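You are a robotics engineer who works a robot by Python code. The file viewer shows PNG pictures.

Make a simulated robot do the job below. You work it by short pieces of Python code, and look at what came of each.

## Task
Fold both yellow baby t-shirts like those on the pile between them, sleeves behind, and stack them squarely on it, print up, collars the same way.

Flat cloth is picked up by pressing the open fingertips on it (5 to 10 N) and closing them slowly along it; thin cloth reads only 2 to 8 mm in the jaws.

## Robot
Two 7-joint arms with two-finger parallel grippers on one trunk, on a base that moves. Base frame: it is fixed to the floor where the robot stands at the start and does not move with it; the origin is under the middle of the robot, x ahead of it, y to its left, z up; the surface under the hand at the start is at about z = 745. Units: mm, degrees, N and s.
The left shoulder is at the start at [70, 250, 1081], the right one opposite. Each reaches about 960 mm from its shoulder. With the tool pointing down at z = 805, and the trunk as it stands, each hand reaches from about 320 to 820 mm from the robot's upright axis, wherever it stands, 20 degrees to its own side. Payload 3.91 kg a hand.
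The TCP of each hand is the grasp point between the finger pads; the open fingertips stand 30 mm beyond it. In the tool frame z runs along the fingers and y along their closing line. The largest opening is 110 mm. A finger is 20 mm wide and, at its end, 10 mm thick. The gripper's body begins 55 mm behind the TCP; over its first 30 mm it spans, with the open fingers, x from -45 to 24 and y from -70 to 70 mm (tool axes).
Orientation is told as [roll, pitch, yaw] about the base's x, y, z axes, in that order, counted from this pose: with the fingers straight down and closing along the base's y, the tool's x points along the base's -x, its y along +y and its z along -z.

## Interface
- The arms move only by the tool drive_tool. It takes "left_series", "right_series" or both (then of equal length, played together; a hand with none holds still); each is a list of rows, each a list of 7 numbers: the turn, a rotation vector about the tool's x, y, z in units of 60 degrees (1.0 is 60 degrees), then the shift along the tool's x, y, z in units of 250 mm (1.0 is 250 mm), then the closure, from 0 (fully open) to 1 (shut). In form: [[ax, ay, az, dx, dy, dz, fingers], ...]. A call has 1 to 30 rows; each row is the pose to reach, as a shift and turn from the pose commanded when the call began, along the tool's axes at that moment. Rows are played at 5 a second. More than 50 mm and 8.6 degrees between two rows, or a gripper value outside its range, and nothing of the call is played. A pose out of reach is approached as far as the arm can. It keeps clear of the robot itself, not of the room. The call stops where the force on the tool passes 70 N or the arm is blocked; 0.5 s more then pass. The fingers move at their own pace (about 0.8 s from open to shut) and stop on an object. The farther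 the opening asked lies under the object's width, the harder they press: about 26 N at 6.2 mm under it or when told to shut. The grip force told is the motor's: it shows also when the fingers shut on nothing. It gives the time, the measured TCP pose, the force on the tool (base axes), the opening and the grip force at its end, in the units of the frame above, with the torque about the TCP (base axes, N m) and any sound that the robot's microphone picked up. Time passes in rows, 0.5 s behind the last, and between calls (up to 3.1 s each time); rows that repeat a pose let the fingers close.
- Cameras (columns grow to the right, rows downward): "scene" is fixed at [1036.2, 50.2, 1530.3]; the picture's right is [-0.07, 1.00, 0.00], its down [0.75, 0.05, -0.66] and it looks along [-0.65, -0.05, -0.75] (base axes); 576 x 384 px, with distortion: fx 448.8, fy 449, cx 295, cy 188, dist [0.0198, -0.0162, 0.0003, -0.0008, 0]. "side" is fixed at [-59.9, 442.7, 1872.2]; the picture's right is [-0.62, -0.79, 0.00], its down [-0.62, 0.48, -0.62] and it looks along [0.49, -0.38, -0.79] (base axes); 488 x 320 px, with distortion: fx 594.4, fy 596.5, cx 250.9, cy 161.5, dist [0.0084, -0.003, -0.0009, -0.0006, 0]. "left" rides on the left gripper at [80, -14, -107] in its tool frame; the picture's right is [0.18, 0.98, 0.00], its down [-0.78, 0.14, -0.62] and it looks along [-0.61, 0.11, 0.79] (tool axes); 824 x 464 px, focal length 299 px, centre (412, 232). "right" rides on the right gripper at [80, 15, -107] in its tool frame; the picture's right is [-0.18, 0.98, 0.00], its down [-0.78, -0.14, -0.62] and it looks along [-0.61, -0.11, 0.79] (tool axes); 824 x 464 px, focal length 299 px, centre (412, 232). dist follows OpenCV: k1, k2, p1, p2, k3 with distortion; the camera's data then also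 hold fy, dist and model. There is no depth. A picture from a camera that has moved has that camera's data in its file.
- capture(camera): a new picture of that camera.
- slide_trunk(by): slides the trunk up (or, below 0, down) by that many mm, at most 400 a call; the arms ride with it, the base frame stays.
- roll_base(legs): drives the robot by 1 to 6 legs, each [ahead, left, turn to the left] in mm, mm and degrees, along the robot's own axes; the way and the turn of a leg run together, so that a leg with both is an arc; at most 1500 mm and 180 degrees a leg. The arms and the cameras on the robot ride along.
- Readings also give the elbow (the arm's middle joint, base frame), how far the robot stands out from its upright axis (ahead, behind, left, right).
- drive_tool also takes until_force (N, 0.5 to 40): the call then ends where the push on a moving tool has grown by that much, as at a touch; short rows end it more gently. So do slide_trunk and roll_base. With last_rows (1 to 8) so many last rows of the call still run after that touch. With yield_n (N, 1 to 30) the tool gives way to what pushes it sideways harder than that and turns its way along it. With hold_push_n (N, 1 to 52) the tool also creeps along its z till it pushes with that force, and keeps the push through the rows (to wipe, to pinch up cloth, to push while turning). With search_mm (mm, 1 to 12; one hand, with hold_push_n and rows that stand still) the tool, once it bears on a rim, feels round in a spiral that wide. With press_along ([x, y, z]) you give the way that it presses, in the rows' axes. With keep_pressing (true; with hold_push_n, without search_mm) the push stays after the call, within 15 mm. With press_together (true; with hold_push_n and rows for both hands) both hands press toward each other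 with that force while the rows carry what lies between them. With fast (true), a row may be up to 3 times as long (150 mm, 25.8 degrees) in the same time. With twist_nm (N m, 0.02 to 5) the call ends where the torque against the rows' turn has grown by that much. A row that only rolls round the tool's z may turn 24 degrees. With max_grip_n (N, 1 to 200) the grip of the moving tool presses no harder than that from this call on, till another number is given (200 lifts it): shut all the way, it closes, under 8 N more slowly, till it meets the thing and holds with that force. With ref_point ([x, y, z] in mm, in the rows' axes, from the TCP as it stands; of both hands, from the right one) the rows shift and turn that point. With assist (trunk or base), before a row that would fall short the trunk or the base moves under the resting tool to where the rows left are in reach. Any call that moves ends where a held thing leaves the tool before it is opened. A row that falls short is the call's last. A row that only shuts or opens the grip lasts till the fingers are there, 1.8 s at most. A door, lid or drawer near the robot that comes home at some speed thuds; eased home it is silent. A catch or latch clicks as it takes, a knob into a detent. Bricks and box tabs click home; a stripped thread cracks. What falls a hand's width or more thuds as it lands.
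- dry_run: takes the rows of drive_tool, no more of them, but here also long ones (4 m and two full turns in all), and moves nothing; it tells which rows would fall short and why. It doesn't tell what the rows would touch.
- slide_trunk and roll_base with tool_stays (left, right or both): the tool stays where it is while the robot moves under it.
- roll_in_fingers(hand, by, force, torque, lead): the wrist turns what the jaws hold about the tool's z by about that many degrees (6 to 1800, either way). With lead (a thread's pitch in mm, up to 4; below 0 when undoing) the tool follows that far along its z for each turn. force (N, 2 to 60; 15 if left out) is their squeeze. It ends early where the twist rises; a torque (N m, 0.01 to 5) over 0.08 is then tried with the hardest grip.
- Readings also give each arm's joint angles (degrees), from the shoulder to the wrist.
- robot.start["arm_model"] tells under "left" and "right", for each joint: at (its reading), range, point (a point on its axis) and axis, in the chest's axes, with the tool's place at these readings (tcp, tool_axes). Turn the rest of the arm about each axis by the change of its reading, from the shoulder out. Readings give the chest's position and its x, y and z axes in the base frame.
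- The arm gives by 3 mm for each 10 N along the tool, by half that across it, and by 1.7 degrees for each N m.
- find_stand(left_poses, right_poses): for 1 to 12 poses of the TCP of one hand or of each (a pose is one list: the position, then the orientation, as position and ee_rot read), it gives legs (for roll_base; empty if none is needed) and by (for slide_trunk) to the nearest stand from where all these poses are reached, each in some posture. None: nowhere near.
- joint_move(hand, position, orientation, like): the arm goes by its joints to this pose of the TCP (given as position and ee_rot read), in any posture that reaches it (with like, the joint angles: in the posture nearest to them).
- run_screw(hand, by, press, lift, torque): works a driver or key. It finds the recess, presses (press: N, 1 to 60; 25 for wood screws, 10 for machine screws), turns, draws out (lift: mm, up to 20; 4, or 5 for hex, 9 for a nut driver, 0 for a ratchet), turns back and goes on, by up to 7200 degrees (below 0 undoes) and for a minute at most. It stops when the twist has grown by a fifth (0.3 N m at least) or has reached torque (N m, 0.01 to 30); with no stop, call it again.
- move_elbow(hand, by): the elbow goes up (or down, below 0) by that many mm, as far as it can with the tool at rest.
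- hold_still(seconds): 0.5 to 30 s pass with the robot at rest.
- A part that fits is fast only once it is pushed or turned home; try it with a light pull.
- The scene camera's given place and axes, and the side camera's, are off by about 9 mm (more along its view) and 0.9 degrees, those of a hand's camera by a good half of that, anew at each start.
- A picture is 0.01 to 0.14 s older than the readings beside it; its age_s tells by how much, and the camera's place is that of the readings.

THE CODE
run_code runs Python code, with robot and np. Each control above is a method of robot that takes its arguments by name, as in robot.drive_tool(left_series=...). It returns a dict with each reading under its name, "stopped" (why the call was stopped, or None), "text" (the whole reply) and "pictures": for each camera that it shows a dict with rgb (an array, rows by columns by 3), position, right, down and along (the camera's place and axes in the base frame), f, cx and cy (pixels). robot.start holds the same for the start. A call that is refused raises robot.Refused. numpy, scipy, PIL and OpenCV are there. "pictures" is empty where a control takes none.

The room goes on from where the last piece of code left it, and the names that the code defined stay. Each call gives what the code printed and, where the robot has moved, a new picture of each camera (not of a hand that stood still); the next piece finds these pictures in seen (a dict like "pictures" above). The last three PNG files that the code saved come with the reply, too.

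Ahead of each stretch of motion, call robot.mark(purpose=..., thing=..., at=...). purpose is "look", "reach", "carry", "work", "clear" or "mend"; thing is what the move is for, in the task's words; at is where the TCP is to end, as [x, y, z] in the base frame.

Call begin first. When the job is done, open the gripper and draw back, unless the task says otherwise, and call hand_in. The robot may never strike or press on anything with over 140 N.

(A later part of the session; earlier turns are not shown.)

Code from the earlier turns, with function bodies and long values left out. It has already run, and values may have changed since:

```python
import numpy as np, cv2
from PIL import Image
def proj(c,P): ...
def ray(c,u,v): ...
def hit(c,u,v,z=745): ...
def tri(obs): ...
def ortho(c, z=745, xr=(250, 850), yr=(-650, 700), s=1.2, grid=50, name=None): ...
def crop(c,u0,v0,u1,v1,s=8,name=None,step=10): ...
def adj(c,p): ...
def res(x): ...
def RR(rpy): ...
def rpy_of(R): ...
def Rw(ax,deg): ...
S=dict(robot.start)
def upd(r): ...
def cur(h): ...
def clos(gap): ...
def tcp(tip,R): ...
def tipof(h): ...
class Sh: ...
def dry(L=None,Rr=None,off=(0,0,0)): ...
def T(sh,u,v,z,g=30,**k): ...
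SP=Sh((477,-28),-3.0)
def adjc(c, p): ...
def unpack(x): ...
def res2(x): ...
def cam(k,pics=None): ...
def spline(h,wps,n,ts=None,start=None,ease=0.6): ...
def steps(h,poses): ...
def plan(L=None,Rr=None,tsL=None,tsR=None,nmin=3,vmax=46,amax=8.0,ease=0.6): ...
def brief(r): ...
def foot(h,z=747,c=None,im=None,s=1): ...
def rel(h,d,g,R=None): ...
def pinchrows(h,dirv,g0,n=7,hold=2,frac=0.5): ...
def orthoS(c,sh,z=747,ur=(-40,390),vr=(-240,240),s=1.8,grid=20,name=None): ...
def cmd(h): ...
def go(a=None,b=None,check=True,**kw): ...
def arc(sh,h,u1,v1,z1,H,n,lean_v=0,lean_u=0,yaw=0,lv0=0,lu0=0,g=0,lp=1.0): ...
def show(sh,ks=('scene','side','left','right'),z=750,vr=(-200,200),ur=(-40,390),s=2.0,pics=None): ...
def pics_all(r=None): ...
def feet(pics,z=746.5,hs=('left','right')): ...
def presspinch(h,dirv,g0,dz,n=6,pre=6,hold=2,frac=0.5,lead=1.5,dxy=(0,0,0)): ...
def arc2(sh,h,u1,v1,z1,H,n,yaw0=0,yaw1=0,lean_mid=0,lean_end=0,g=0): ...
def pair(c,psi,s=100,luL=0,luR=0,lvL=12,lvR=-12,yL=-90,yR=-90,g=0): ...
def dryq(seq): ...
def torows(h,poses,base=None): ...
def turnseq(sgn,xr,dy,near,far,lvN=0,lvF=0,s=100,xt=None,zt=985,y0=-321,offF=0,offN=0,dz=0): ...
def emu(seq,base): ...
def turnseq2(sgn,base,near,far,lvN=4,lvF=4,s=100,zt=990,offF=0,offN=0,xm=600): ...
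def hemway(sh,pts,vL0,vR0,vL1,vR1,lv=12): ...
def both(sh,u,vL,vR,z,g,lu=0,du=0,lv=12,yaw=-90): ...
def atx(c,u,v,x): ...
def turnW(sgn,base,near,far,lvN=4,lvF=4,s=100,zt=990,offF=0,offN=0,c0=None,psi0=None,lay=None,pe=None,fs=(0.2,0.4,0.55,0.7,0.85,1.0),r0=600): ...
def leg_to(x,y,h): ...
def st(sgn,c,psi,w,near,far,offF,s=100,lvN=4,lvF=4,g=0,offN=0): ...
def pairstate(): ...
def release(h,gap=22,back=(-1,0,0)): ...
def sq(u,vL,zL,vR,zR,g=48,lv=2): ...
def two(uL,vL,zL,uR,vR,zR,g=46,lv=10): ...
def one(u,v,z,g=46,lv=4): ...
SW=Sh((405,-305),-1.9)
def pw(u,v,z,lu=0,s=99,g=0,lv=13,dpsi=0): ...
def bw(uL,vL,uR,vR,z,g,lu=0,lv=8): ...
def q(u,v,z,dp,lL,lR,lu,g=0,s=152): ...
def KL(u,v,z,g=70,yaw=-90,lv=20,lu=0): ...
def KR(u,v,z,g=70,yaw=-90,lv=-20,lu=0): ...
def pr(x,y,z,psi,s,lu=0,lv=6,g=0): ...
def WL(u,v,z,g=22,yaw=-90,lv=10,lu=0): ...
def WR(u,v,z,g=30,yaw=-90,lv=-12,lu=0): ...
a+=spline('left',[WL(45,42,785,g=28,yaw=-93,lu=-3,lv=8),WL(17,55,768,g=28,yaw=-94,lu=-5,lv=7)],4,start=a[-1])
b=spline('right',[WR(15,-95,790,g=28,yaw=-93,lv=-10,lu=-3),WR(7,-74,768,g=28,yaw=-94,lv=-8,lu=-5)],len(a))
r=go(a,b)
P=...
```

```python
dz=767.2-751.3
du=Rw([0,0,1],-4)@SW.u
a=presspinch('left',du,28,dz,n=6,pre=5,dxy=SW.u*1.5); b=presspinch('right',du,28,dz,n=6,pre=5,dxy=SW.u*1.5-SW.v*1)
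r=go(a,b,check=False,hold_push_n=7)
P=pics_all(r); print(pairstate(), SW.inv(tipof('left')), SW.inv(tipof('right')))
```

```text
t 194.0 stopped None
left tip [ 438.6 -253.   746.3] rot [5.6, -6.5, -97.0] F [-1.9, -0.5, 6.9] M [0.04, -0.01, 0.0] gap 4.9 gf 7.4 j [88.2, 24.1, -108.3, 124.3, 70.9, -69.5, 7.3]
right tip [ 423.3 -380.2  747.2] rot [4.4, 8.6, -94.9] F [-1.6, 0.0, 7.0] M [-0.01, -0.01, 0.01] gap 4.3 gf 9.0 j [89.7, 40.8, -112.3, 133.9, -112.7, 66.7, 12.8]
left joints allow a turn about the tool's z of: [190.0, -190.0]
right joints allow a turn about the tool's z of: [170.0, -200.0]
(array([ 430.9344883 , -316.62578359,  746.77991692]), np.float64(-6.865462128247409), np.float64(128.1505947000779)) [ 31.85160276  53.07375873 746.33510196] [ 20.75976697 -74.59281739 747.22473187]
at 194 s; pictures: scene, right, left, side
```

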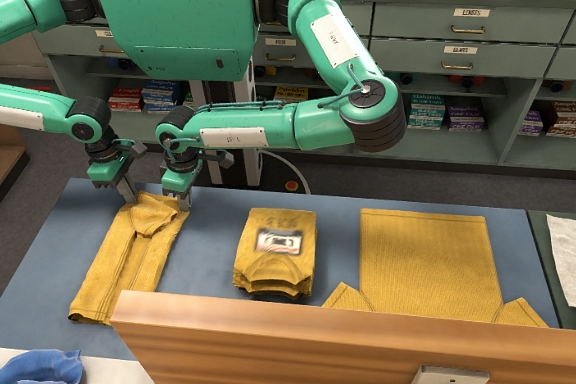

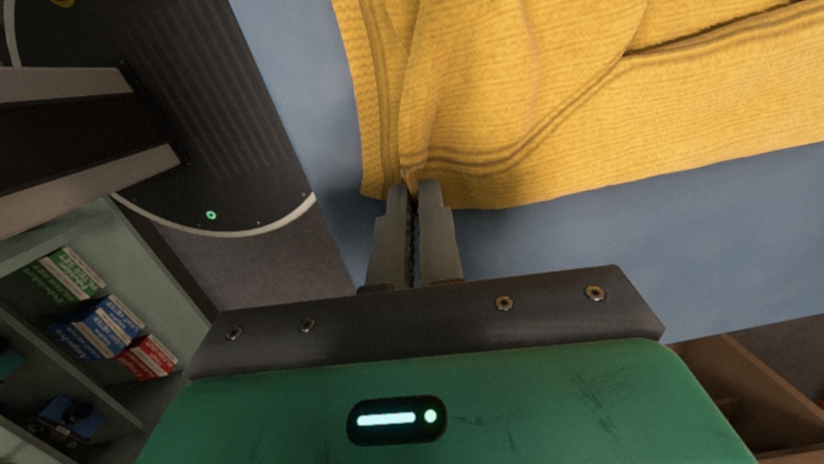

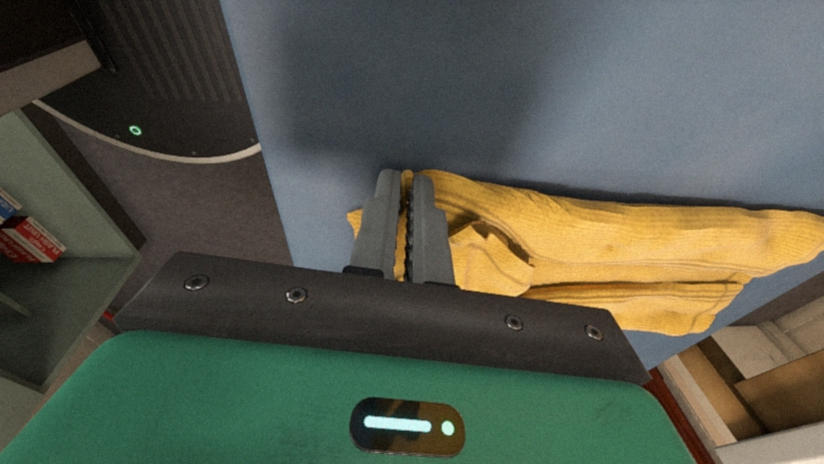

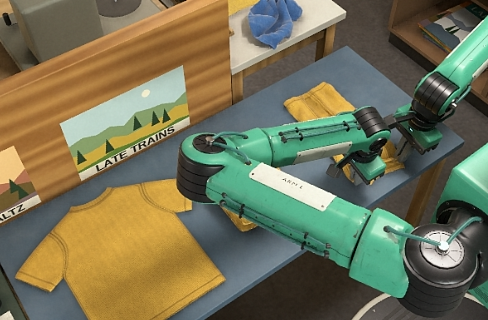

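```python
S['left_finger_gap']=S['right_finger_gap']=0
def pp(u,v,z,lu=-8,s=129,lv=7,g=0,dpsi=0):
    return pair(SP(u,v,z),SP.a+dpsi,s,luL=lu,luR=lu,lvL=lv,lvR=-lv,g=g)
W=[pr(436,-317,790,-6.5,128,-5,7),pr(490,-320,900,-5,129,-6,7),pr(590,-310,1040,-4,129,-9,7),pr(640,-240,1125,-3.5,129,-12,7),pp(166,-70,1146,-12),pp(166,1,1140,-12)]
a,b=plan([w[0] for w in W],[w[1] for w in W],nmin=24,ease=0.8)
# test the whole fold path for reach
F=[pp(166,1,1140,-12),pp(100,1,1045,-10),pp(5,1,960,-5),pp(70,1,895,8),pp(140,1,822,20),pp(180,1,822,20)]
print(dryq(W+F))
robot.mark(purpose='carry',thing='right yellow t-shirt',at=[float(x) for x in a[-1][0]])
r=go(a,b)
if r:
    r=upd(robot.hold_still(seconds=0.5)) if False else r
    P=pics_all(r)
    crop(P['scene'],160,40,380,320,s=4,name='a.png',step=20); crop(P['side'],150,0,350,250,s=4,name='b.png',step=20)
```

```text
every row is in reach
t 200.1 stopped None
left tip [ 647.1   28.7 1139.4] rot [11.8, -6.9, -94.1] F [-0.1, -0.6, -0.3] M [0.03, 0.0, 0.01] gap 4.0 gf 5.6 j [115.0, 50.1, -84.3, 89.9, 104.6, -100.9, -49.9]
right tip [ 640.5  -99.3 1138.3] rot [12.1, 6.5, -91.9] F [0.0, 0.4, -0.5] M [-0.02, 0.01, 0.01] gap 4.2 gf 8.3 j [119.0, -6.0, -89.4, 60.9, -72.8, 91.2, -18.7]
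left joints allow a turn about the tool's z of: [120.0, -240.0]
right joints allow a turn about the tool's z of: [200.0, -150.0]
at 201 s; pictures: scene, right, left, side, a.png, b.png
```

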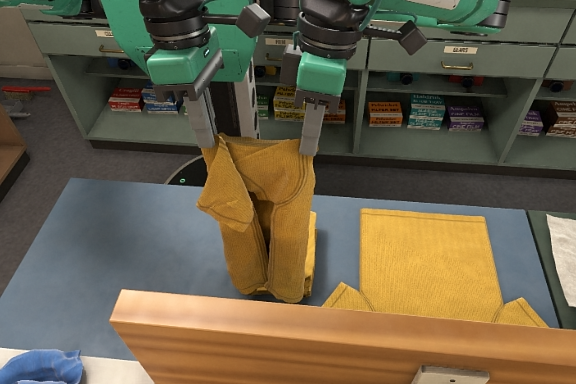

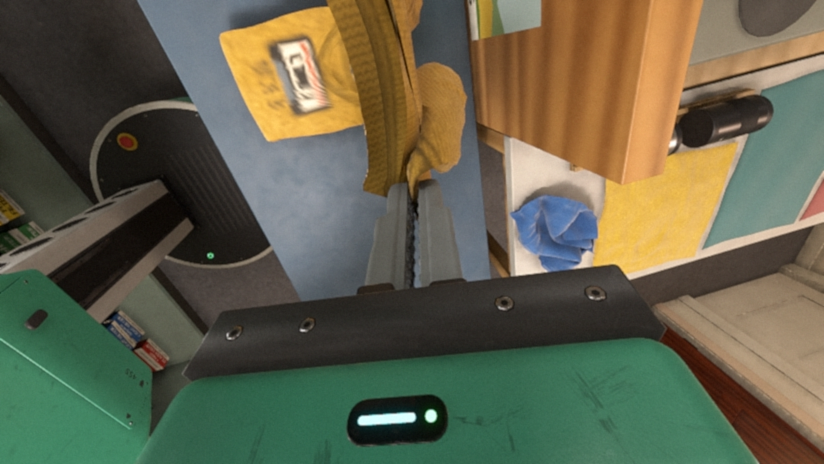

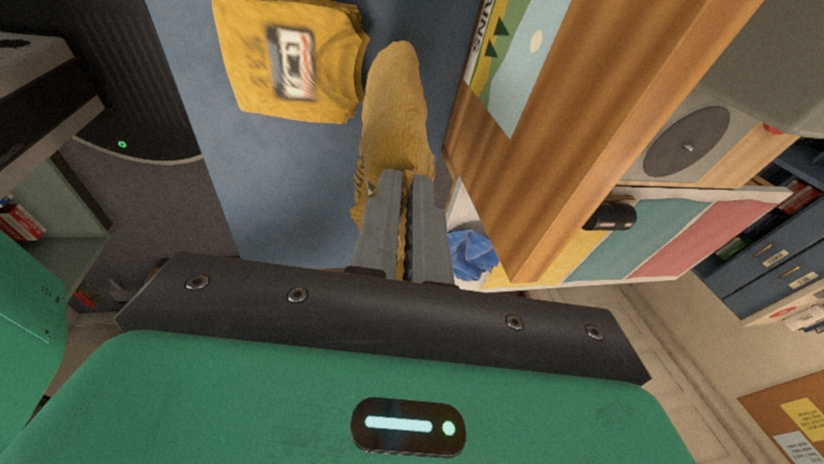

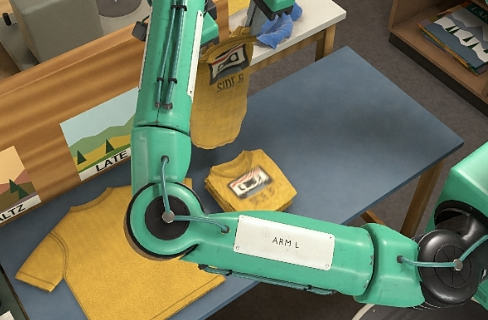

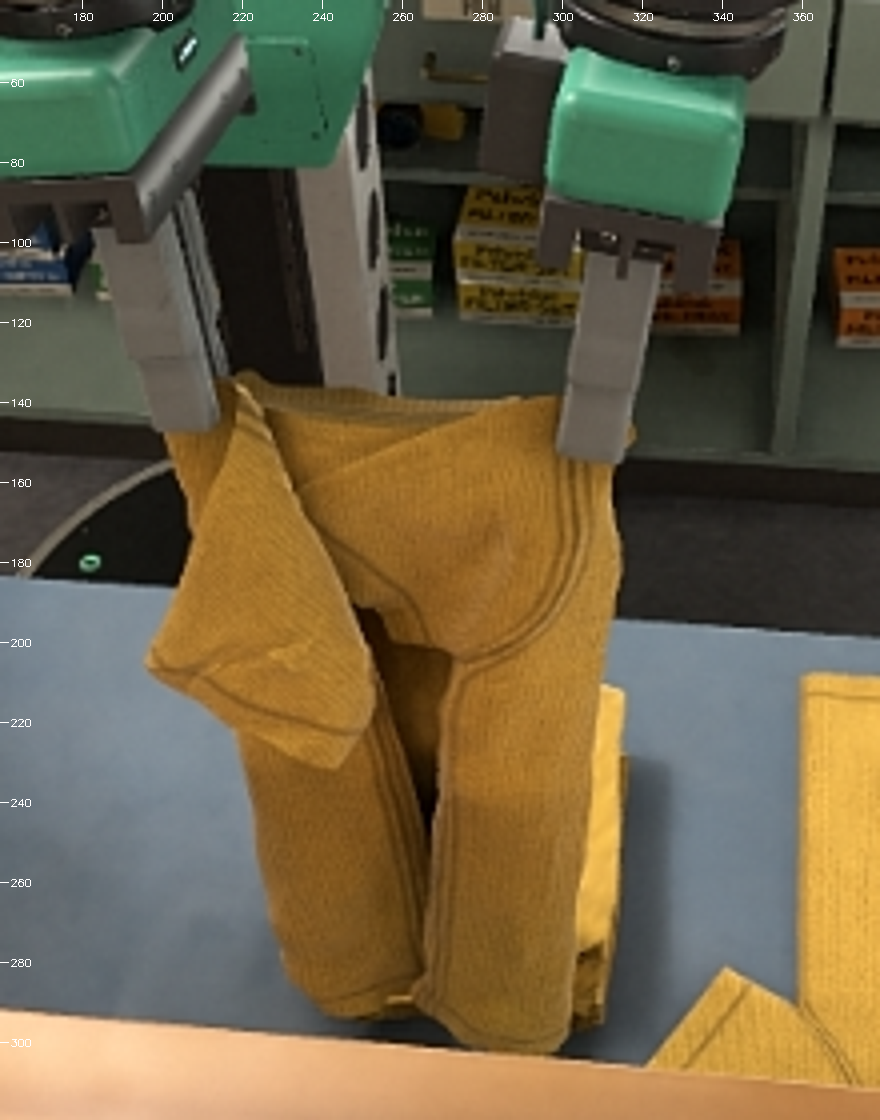

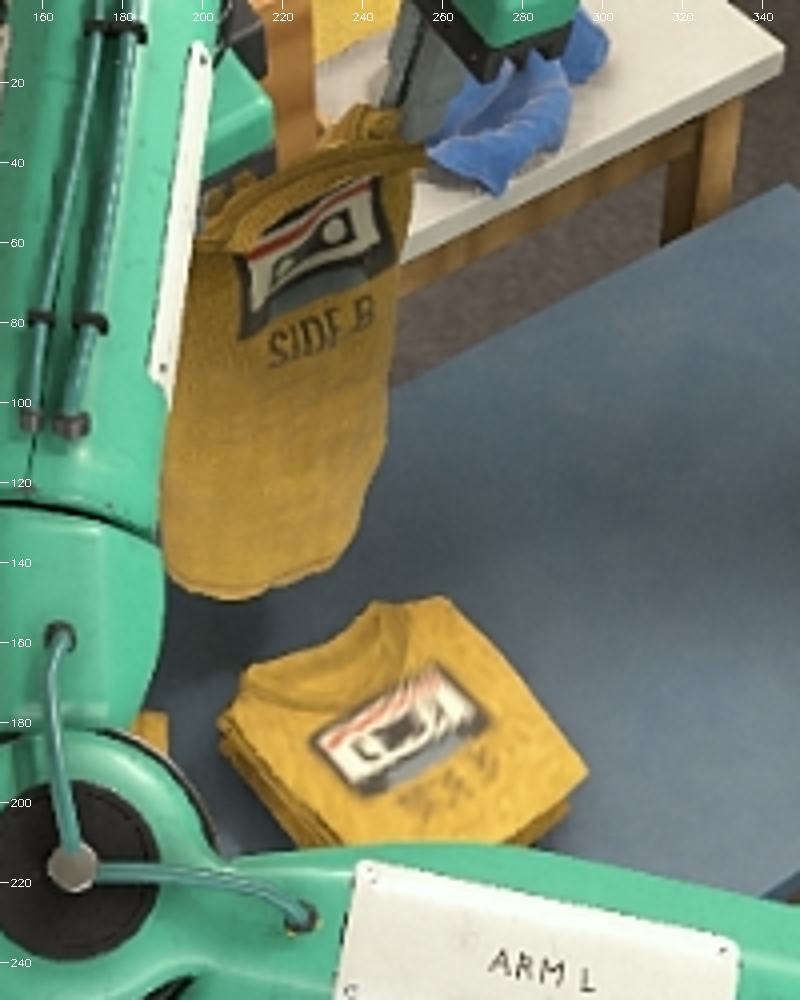

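```python
cs,cr,cl,cd=[cam(k,P) for k in ('scene','right','left','side')]
def rayline(c,u,v,zs):
    return [SP.inv(hit(c,u,v,z)) for z in zs]
for nm,(u,v),zs in (('tip',(196,205),(1100,1080,1060,1040,1020)),('cuff low',(245,231),(1060,1040,1020,1000))):
    for z in zs:
        p=hit(cs,u,v,z); print(nm,np.round(SP.inv(p)),'-> right px',np.round(proj(cr,p)),'side',np.round(proj(cd,p)))
for (u,v) in ((292,302),(266,290),(245,294),(230,283),(303,285)):
    for z in (840,825,810):
        p=hit(cs,u,v,z); print((u,v),np.round(SP.inv(p)),'left',np.round(proj(cl,p)),'side',np.round(proj(cd,p)))
crop(P['right'],320,0,500,220,s=4,name='a.png',step=20); crop(P['left'],320,20,480,260,s=4,name='b.png',step=20)
```

```text
tip [ 236.  -65. 1100.] -> right px [505. 153.] side [232.  24.]
tip [ 221.  -73. 1080.] -> right px [474. 161.] side [240.  35.]
tip [ 206.  -81. 1060.] -> right px [448. 168.] side [247.  45.]
tip [ 191.  -88. 1040.] -> right px [425. 174.] side [255.  55.]
tip [ 176.  -96. 1020.] -> right px [406. 179.] side [262.  65.]
cuff low [ 241.   -6. 1060.] -> right px [482.  53.] side [207.  50.]
cuff low [ 227.  -11. 1040.] -> right px [455.  65.] side [213.  60.]
cuff low [ 213.  -16. 1020.] -> right px [432.  75.] side [219.  70.]
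cuff low [ 200.  -20. 1000.] -> right px [412.  84.] side [225.  80.]
(292, 302) [224.  49. 840.] left [409.  53.] side [196. 138.]
(292, 302) [216.  48. 825.] left [401.  50.] side [199. 144.]
(292, 302) [209.  46. 810.] left [394.  46.] side [202. 150.]
(266, 290) [207.   2. 840.] left [391.  89.] side [218. 134.]
(266, 290) [199.  -0. 825.] left [384.  86.] side [221. 140.]
(266, 290) [191.  -2. 810.] left [377.  83.] side [224. 145.]
(245, 294) [218. -32. 840.] left [395. 114.] side [228. 124.]
(245, 294) [211. -35. 825.] left [389. 111.] side [231. 130.]
(245, 294) [203. -38. 810.] left [382. 108.] side [234. 135.]
(230, 283) [201. -62. 840.] left [381. 132.] side [242. 123.]
(230, 283) [193. -66. 825.] left [375. 129.] side [246. 129.]
(230, 283) [185. -69. 810.] left [369. 126.] side [249. 135.]
(303, 285) [190.  64. 840.] left [384.  36.] side [199. 150.]
(303, 285) [182.  63. 825.] left [376.  32.] side [201. 157.]
(303, 285) [174.  62. 810.] left [369.  28.] side [204. 163.]
at 201 s; pictures: a.png, b.png
```

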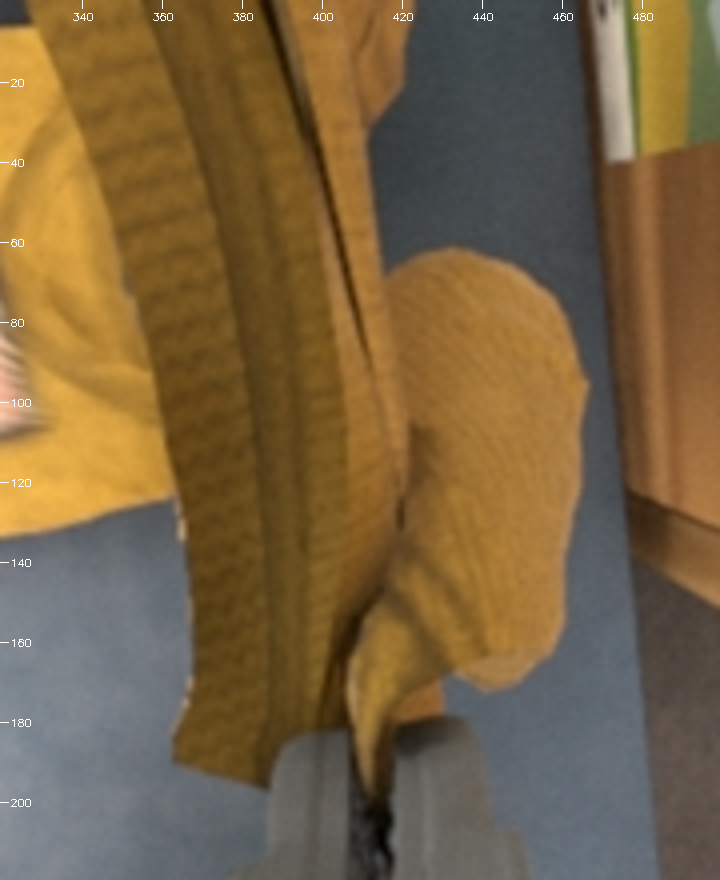

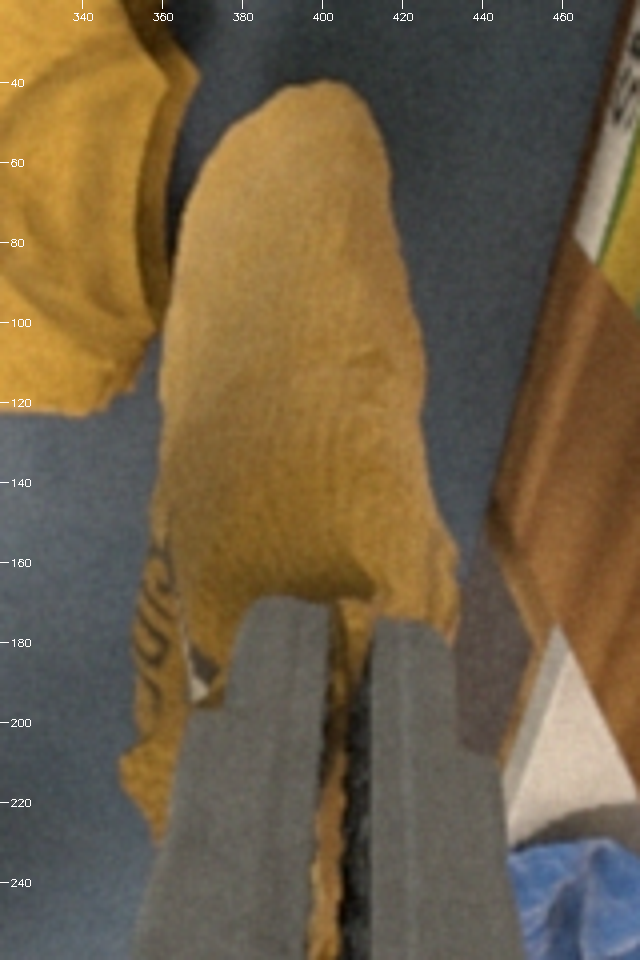

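```python
print(S['time_s'],np.round(SP.inv(tipof('left'))),np.round(SP.inv(tipof('right'))),S['left_finger_gap'],S['right_finger_gap'])
S['left_finger_gap']=S['right_finger_gap']=0
W=[pp(157,2,1117,-12),pp(105,2,1066,-11),pp(50,2,1010,-8)]
a,b=plan([w[0] for w in W],[w[1] for w in W],nmin=10,ease=0.7)
robot.mark(purpose='work',thing='right yellow t-shirt',at=[float(x) for x in a[-1][0]])
r=go(a,b)
if r:
    P=pics_all(r)
    ims=[orthoS(cam(k,P),SP,z=808,vr=(-120,120),ur=(-30,220),s=2.6) for k in ('scene','side','left')]
    Image.fromarray(np.hstack(ims)).save('p2.png')
    crop(P['scene'],190,110,360,310,s=5,name='a.png',step=20)
```

```text
200.1 [ 167.   66. 1139.] [ 167.  -63. 1138.] 4.0 4.2
t 203.7 stopped None
left tip [ 530.3   36.3 1009.5] rot [8.3, -7.0, -94.0] F [-0.2, -0.8, -0.3] M [0.04, 0.0, 0.0] gap 4.0 gf 4.9 j [108.9, 66.7, -88.3, 118.4, 103.9, -92.4, -40.0]
right tip [ 524.   -93.8 1010. ] rot [8.2, 6.7, -91.7] F [0.0, 0.4, -0.1] M [0.01, 0.0, 0.0] gap 4.2 gf 7.6 j [114.0, -1.2, -93.3, 89.8, -74.7, 80.1, 2.8]
left joints allow a turn about the tool's z of: [130.0, -210.0]
right joints allow a turn about the tool's z of: [190.0, -170.0]
at 204 s; pictures: scene, right, left, side, p2.png, a.png
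```

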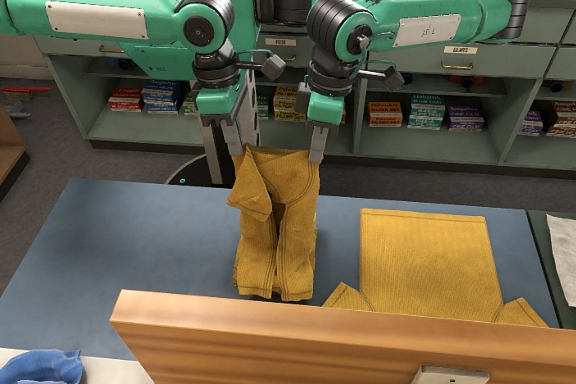

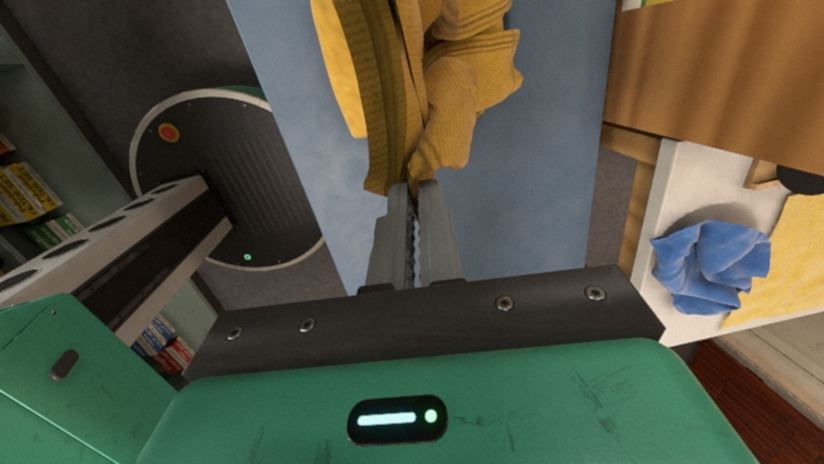

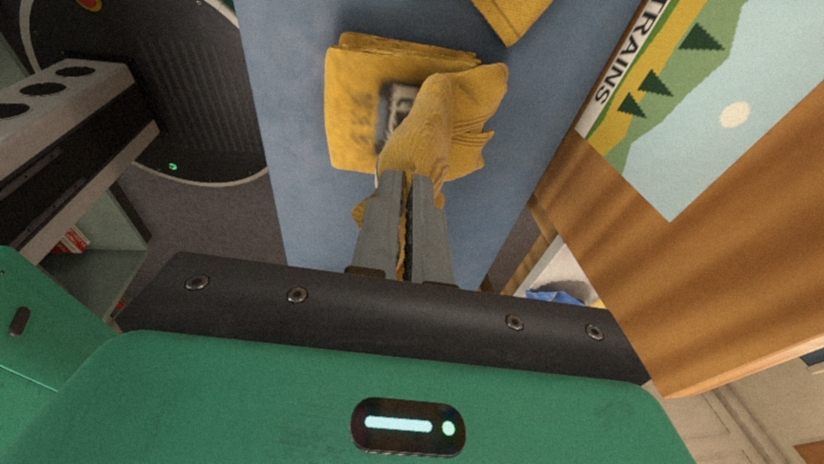

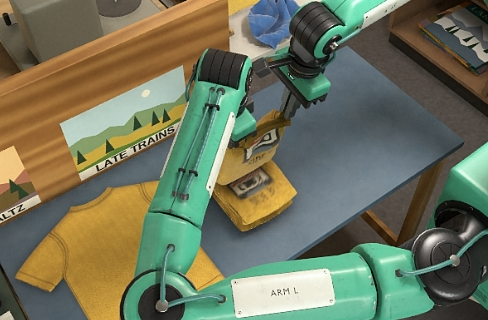

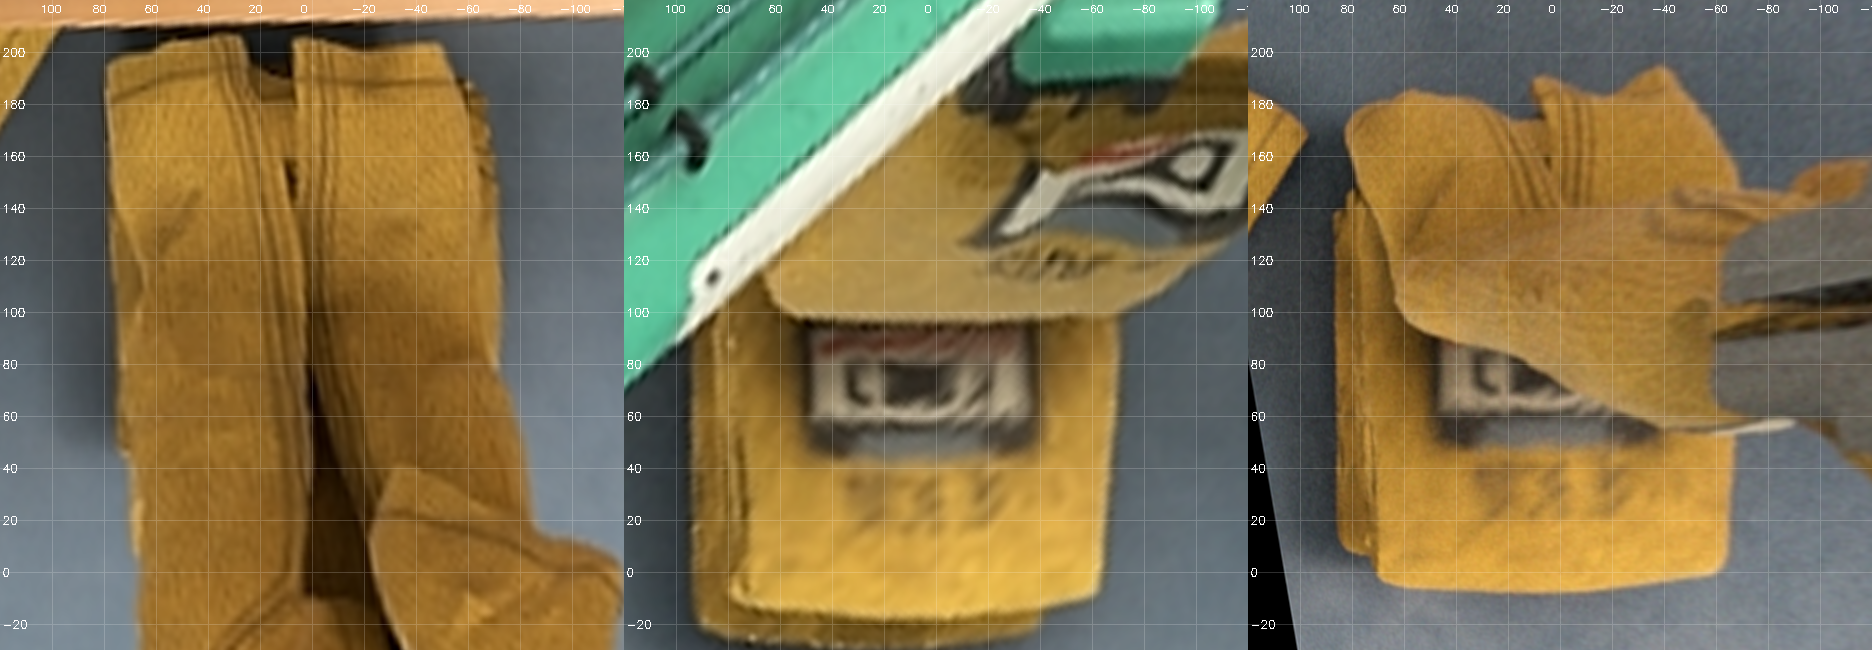

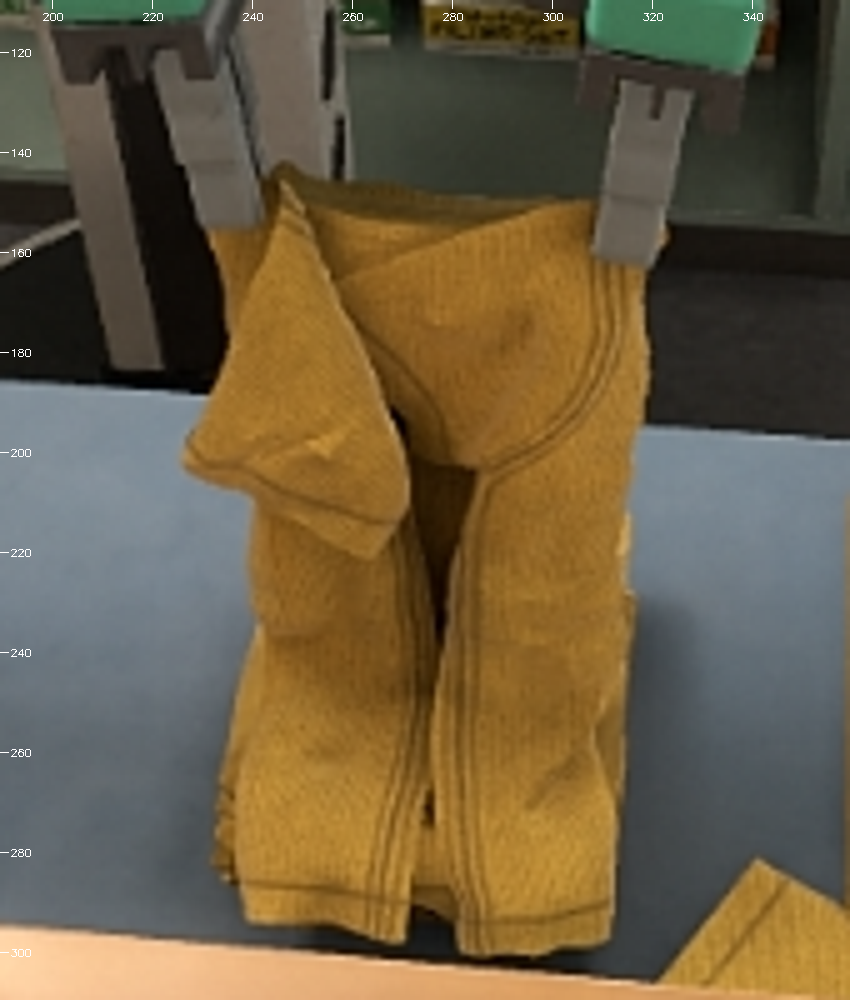

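```python
S['left_finger_gap']=S['right_finger_gap']=0
W=[pp(15,0,1009,-7),pp(-12,-1,1006,-6)]
a,b=plan([w[0] for w in W],[w[1] for w in W],nmin=6,ease=0.7)
robot.mark(purpose='work',thing='right yellow t-shirt',at=[float(x) for x in a[-1][0]])
r=go(a,b)
if r:
    P=pics_all(r)
    ims=[orthoS(cam(k,P),SP,z=805,vr=(-120,120),ur=(-30,220),s=2.6) for k in ('scene','right','left')]
    Image.fromarray(np.hstack(ims)).save('p2.png')
    crop(P['scene'],190,100,360,310,s=4,name='a.png',step=20)
```

```text
t 205.8 stopped None
left tip [ 468.5   36.  1006.3] rot [6.2, -6.9, -93.7] F [0.4, -0.5, -0.3] M [0.02, 0.06, -0.01] gap 4.0 gf 6.1 j [109.4, 71.6, -86.0, 127.2, 107.5, -94.7, -35.5]
right tip [ 461.5  -92.8 1006.2] rot [5.9, 6.9, -92.4] F [0.3, 0.3, -0.1] M [-0.01, 0.02, 0.0] gap 4.2 gf 8.2 j [114.9, -1.3, -91.4, 97.5, -72.9, 79.2, 11.2]
left joints allow a turn about the tool's z of: [130.0, -210.0]
right joints allow a turn about the tool's z of: [190.0, -180.0]
at 206 s; pictures: scene, right, left, side, p2.png, a.png
```

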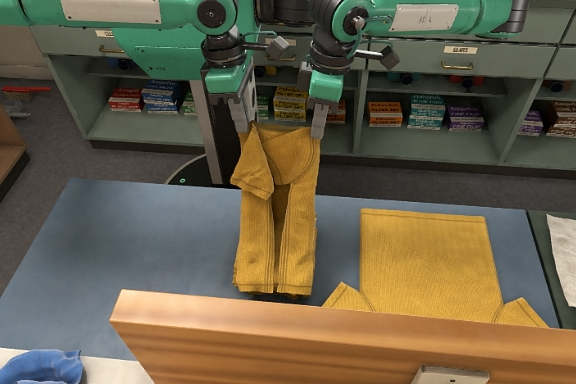

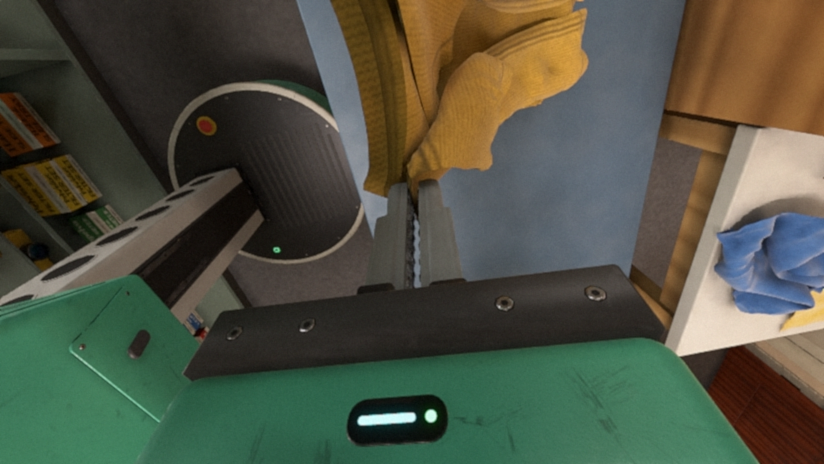

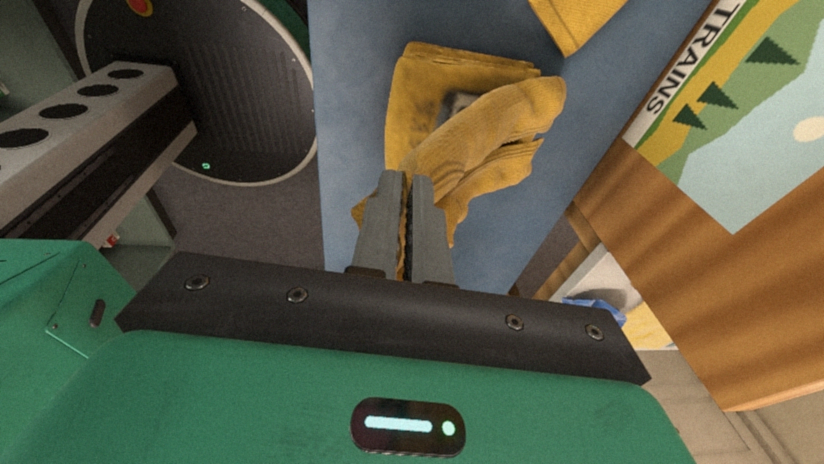

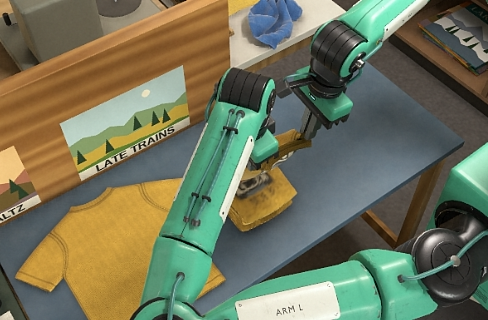

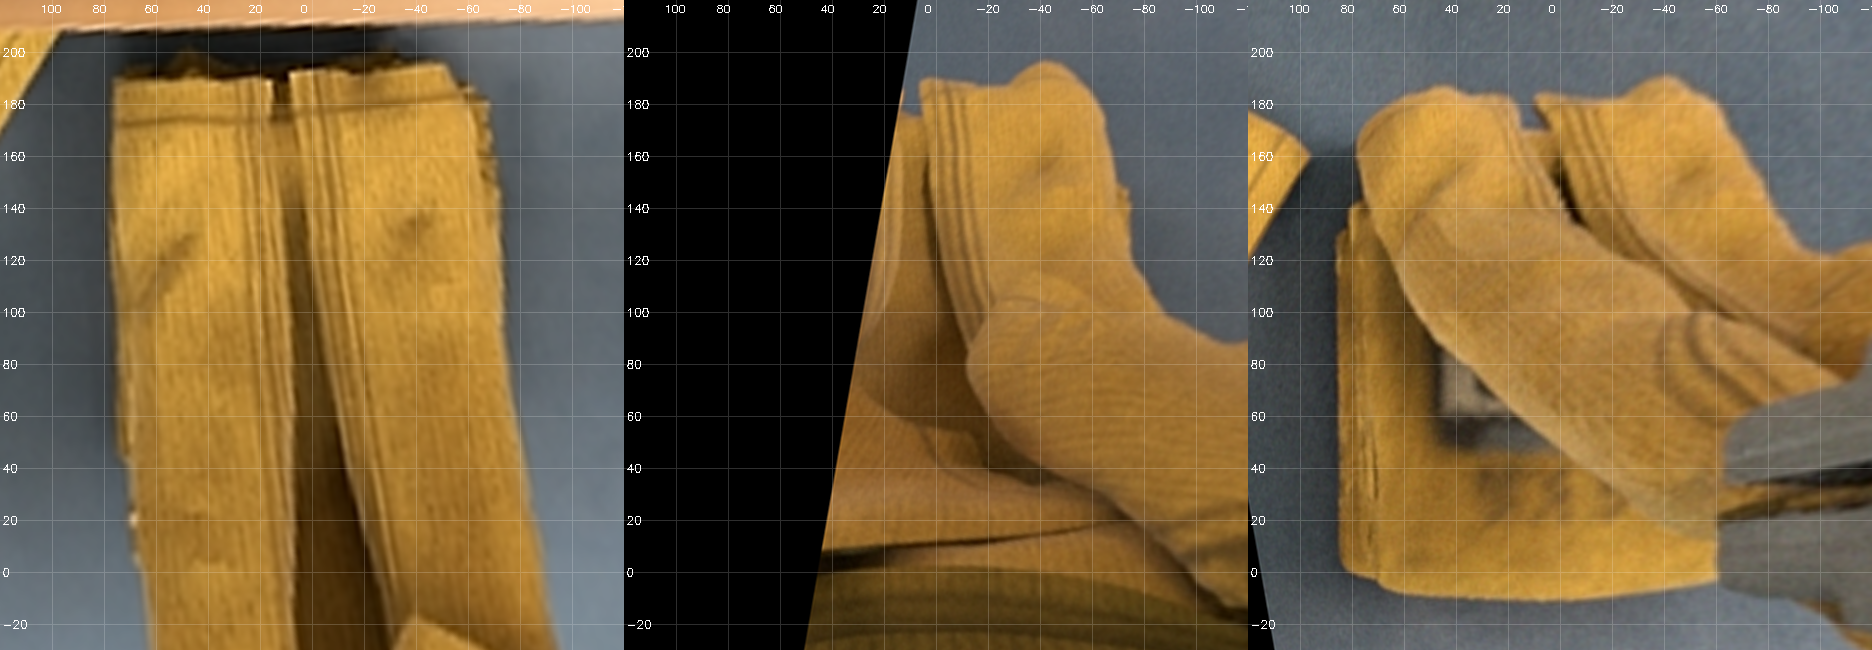

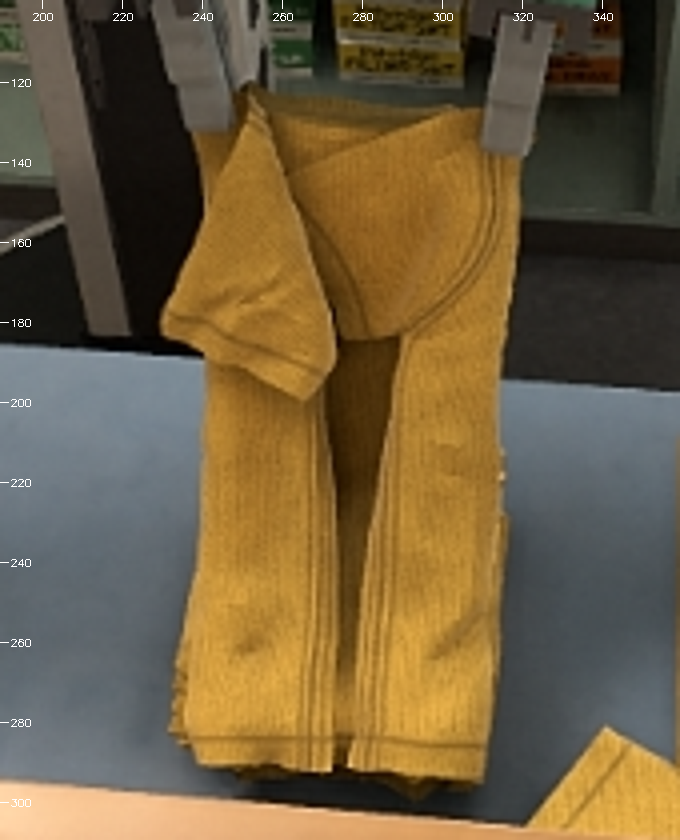

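```python
S['left_finger_gap']=S['right_finger_gap']=0
W=[pp(-31,-1,1005,-6),pp(-24,-1,976,-4),pp(0,0,945,0),pp(48,1,908,7),pp(96,1,864,15),pp(125,1,830,20)]
a,b=plan([w[0] for w in W],[w[1] for w in W],nmin=16,ease=0.6,tsL=[0.16,0.3,0.44,0.63,0.83,1],tsR=[0.16,0.3,0.44,0.63,0.83,1])
robot.mark(purpose='work',thing='right yellow t-shirt',at=[float(x) for x in a[-1][0]])
r=go(a,b)
if r:
    P=pics_all(r)
    ims=[orthoS(cam(k,P),SP,z=822,vr=(-120,120),ur=(-40,210),s=2.6) for k in ('side','right','left')]
    Image.fromarray(np.hstack(ims)).save('p2.png')
    crop(P['scene'],190,170,360,320,s=5,name='a.png',step=20)
```

```text
t 209.8 stopped None
left tip [604.   31.5 829.6] rot [-20.4, -6.6, -90.8] F [0.1, -0.9, 0.1] M [0.04, 0.07, -0.03] gap 3.9 gf 5.0 j [91.7, 48.8, -98.5, 88.2, 108.7, -94.9, -53.1]
right tip [598.3 -96.4 829.9] rot [-20.2, 6.6, -95.4] F [-0.1, 0.5, 0.3] M [-0.02, -0.02, 0.0] gap 4.2 gf 8.4 j [90.0, -6.2, -96.9, 59.6, -65.4, 84.9, -22.3]
left joints allow a turn about the tool's z of: [120.0, -240.0]
right joints allow a turn about the tool's z of: [220.0, -150.0]
at 211 s; pictures: scene, right, left, side, p2.png, a.png
```

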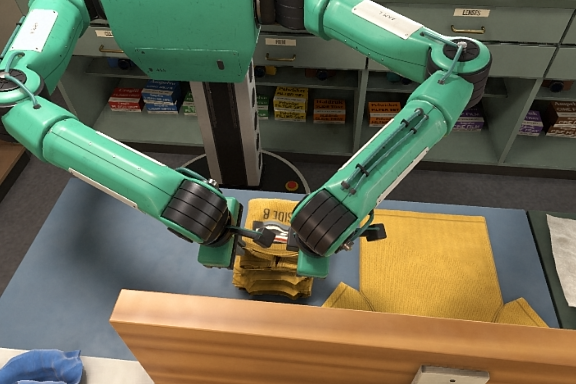

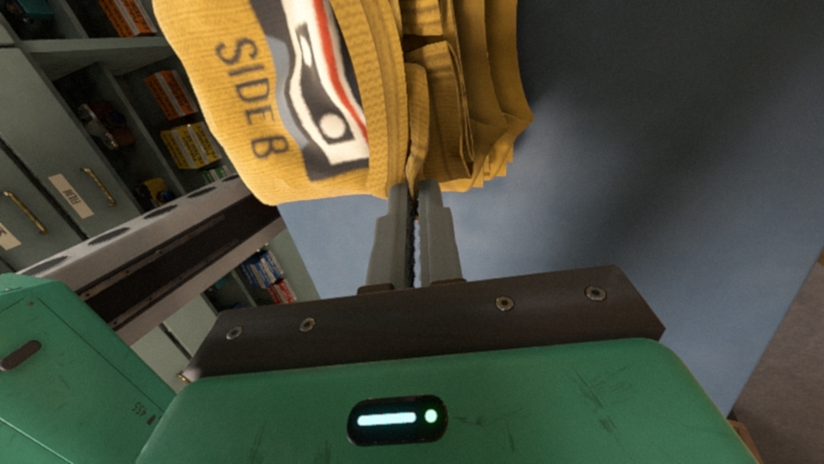

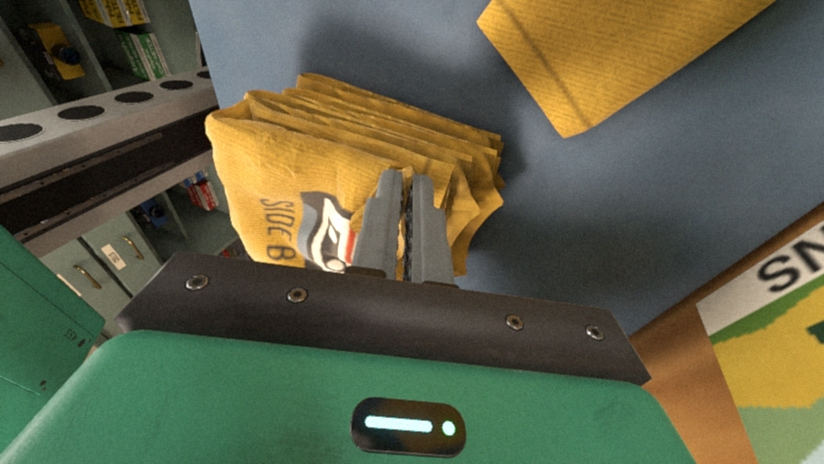

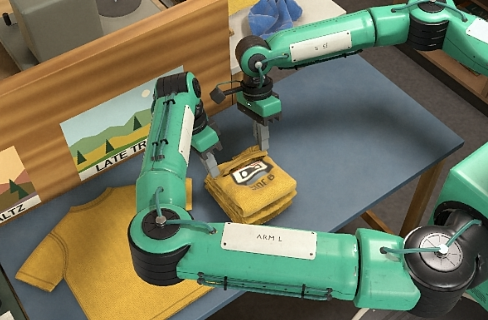

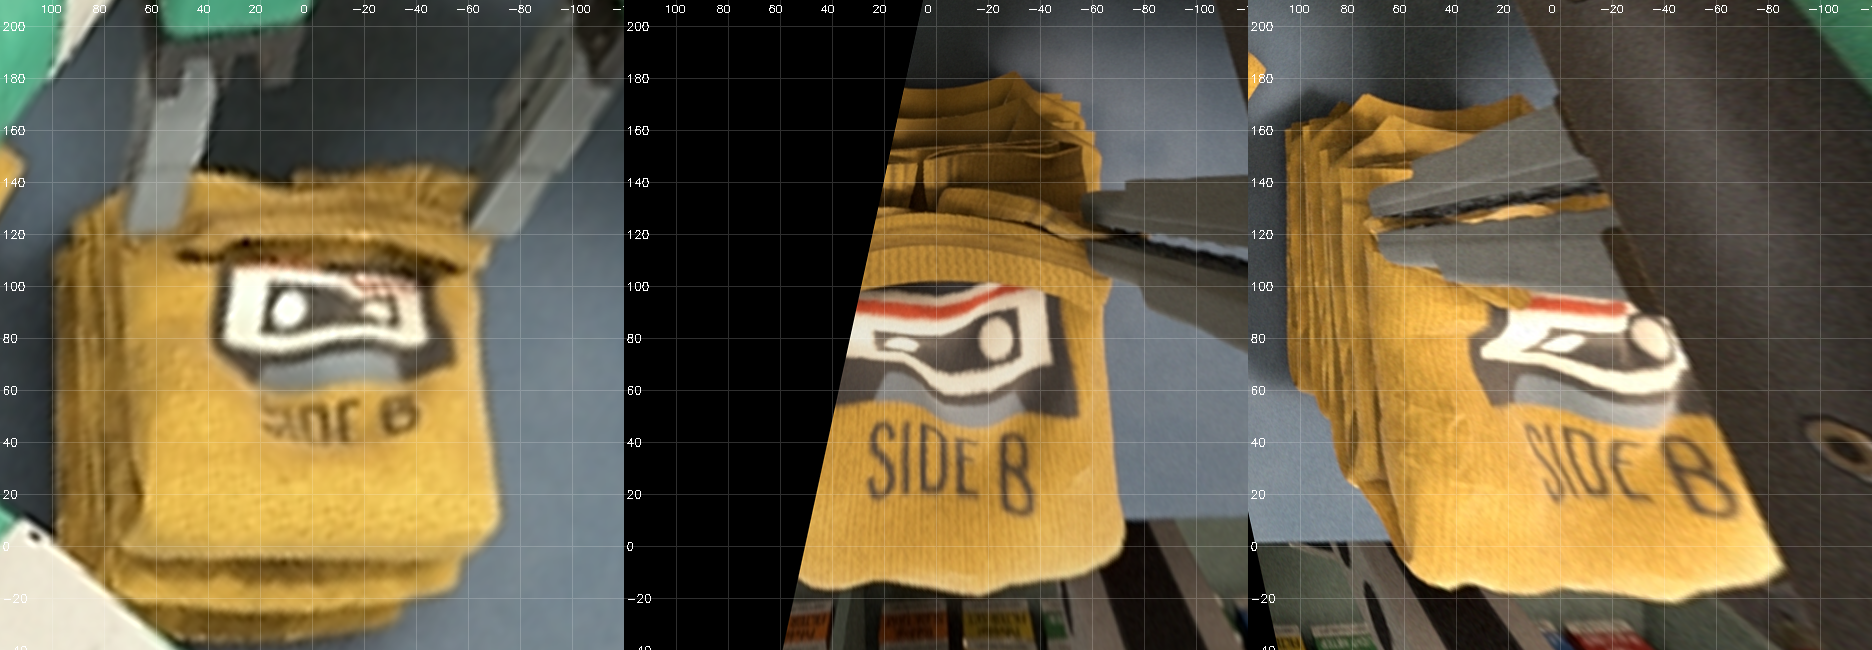

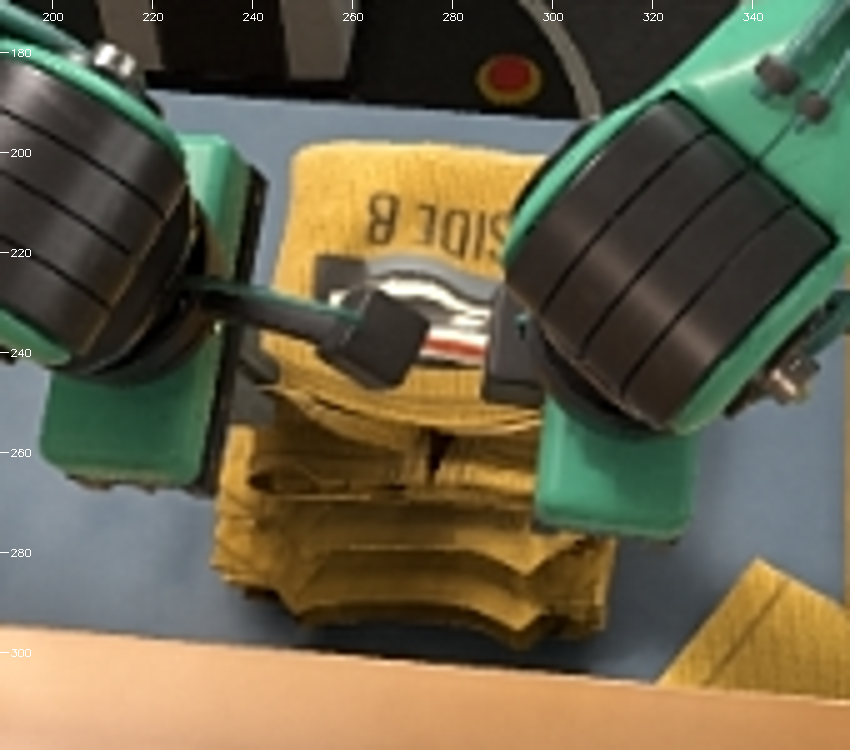

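```python
seq=[pp(128,1,826,20,g=0),pp(128,1,825,19,g=10),pp(131,1,825,17,g=15),pp(141,1,825,14,g=15,s=122),pp(153,1,825,12,g=15,s=114),pp(165,1,825,10,g=15,s=110),pp(176,1,828,9,g=15,s=112),pp(182,1,850,7,g=20,s=130),pp(176,1,885,3,g=26,s=160),pp(160,1,915,0,g=30,s=190)]
a=[w[0] for w in seq]; b=[w[1] for w in seq]
robot.mark(purpose='clear',thing='right yellow t-shirt',at=[float(x) for x in a[-1][0]])
r=go(a,b)
if r:
    P=pics_all(r)
    ims=[orthoS(cam(k,P),SP,z=822,vr=(-120,120),ur=(-40,210),s=2.6) for k in ('side','right','left')]
    Image.fromarray(np.hstack(ims)).save('p2.png')
    crop(P['scene'],190,170,360,320,s=5,name='a.png',step=20)
```

```text
t 214.7 stopped None
left tip [641.4  59.2 915.6] rot [-0.2, -7.0, -92.8] F [0.0, -0.4, -0.3] M [0.04, 0.01, 0.0] gap 30.2 gf 0.0 j [99.9, 55.8, -95.0, 94.9, 101.3, -88.5, -53.8]
right tip [ 629.8 -131.2  916.3] rot [0.1, 7.3, -92.8] F [0.1, -0.1, -0.1] M [0.01, 0.02, 0.01] gap 30.0 gf 0.1 j [102.5, 1.1, -98.7, 74.8, -74.1, 78.1, -15.2]
left joints allow a turn about the tool's z of: [110.0, -230.0]
right joints allow a turn about the tool's z of: [210.0, -150.0]
at 215 s; pictures: scene, right, left, side, p2.png, a.png
```

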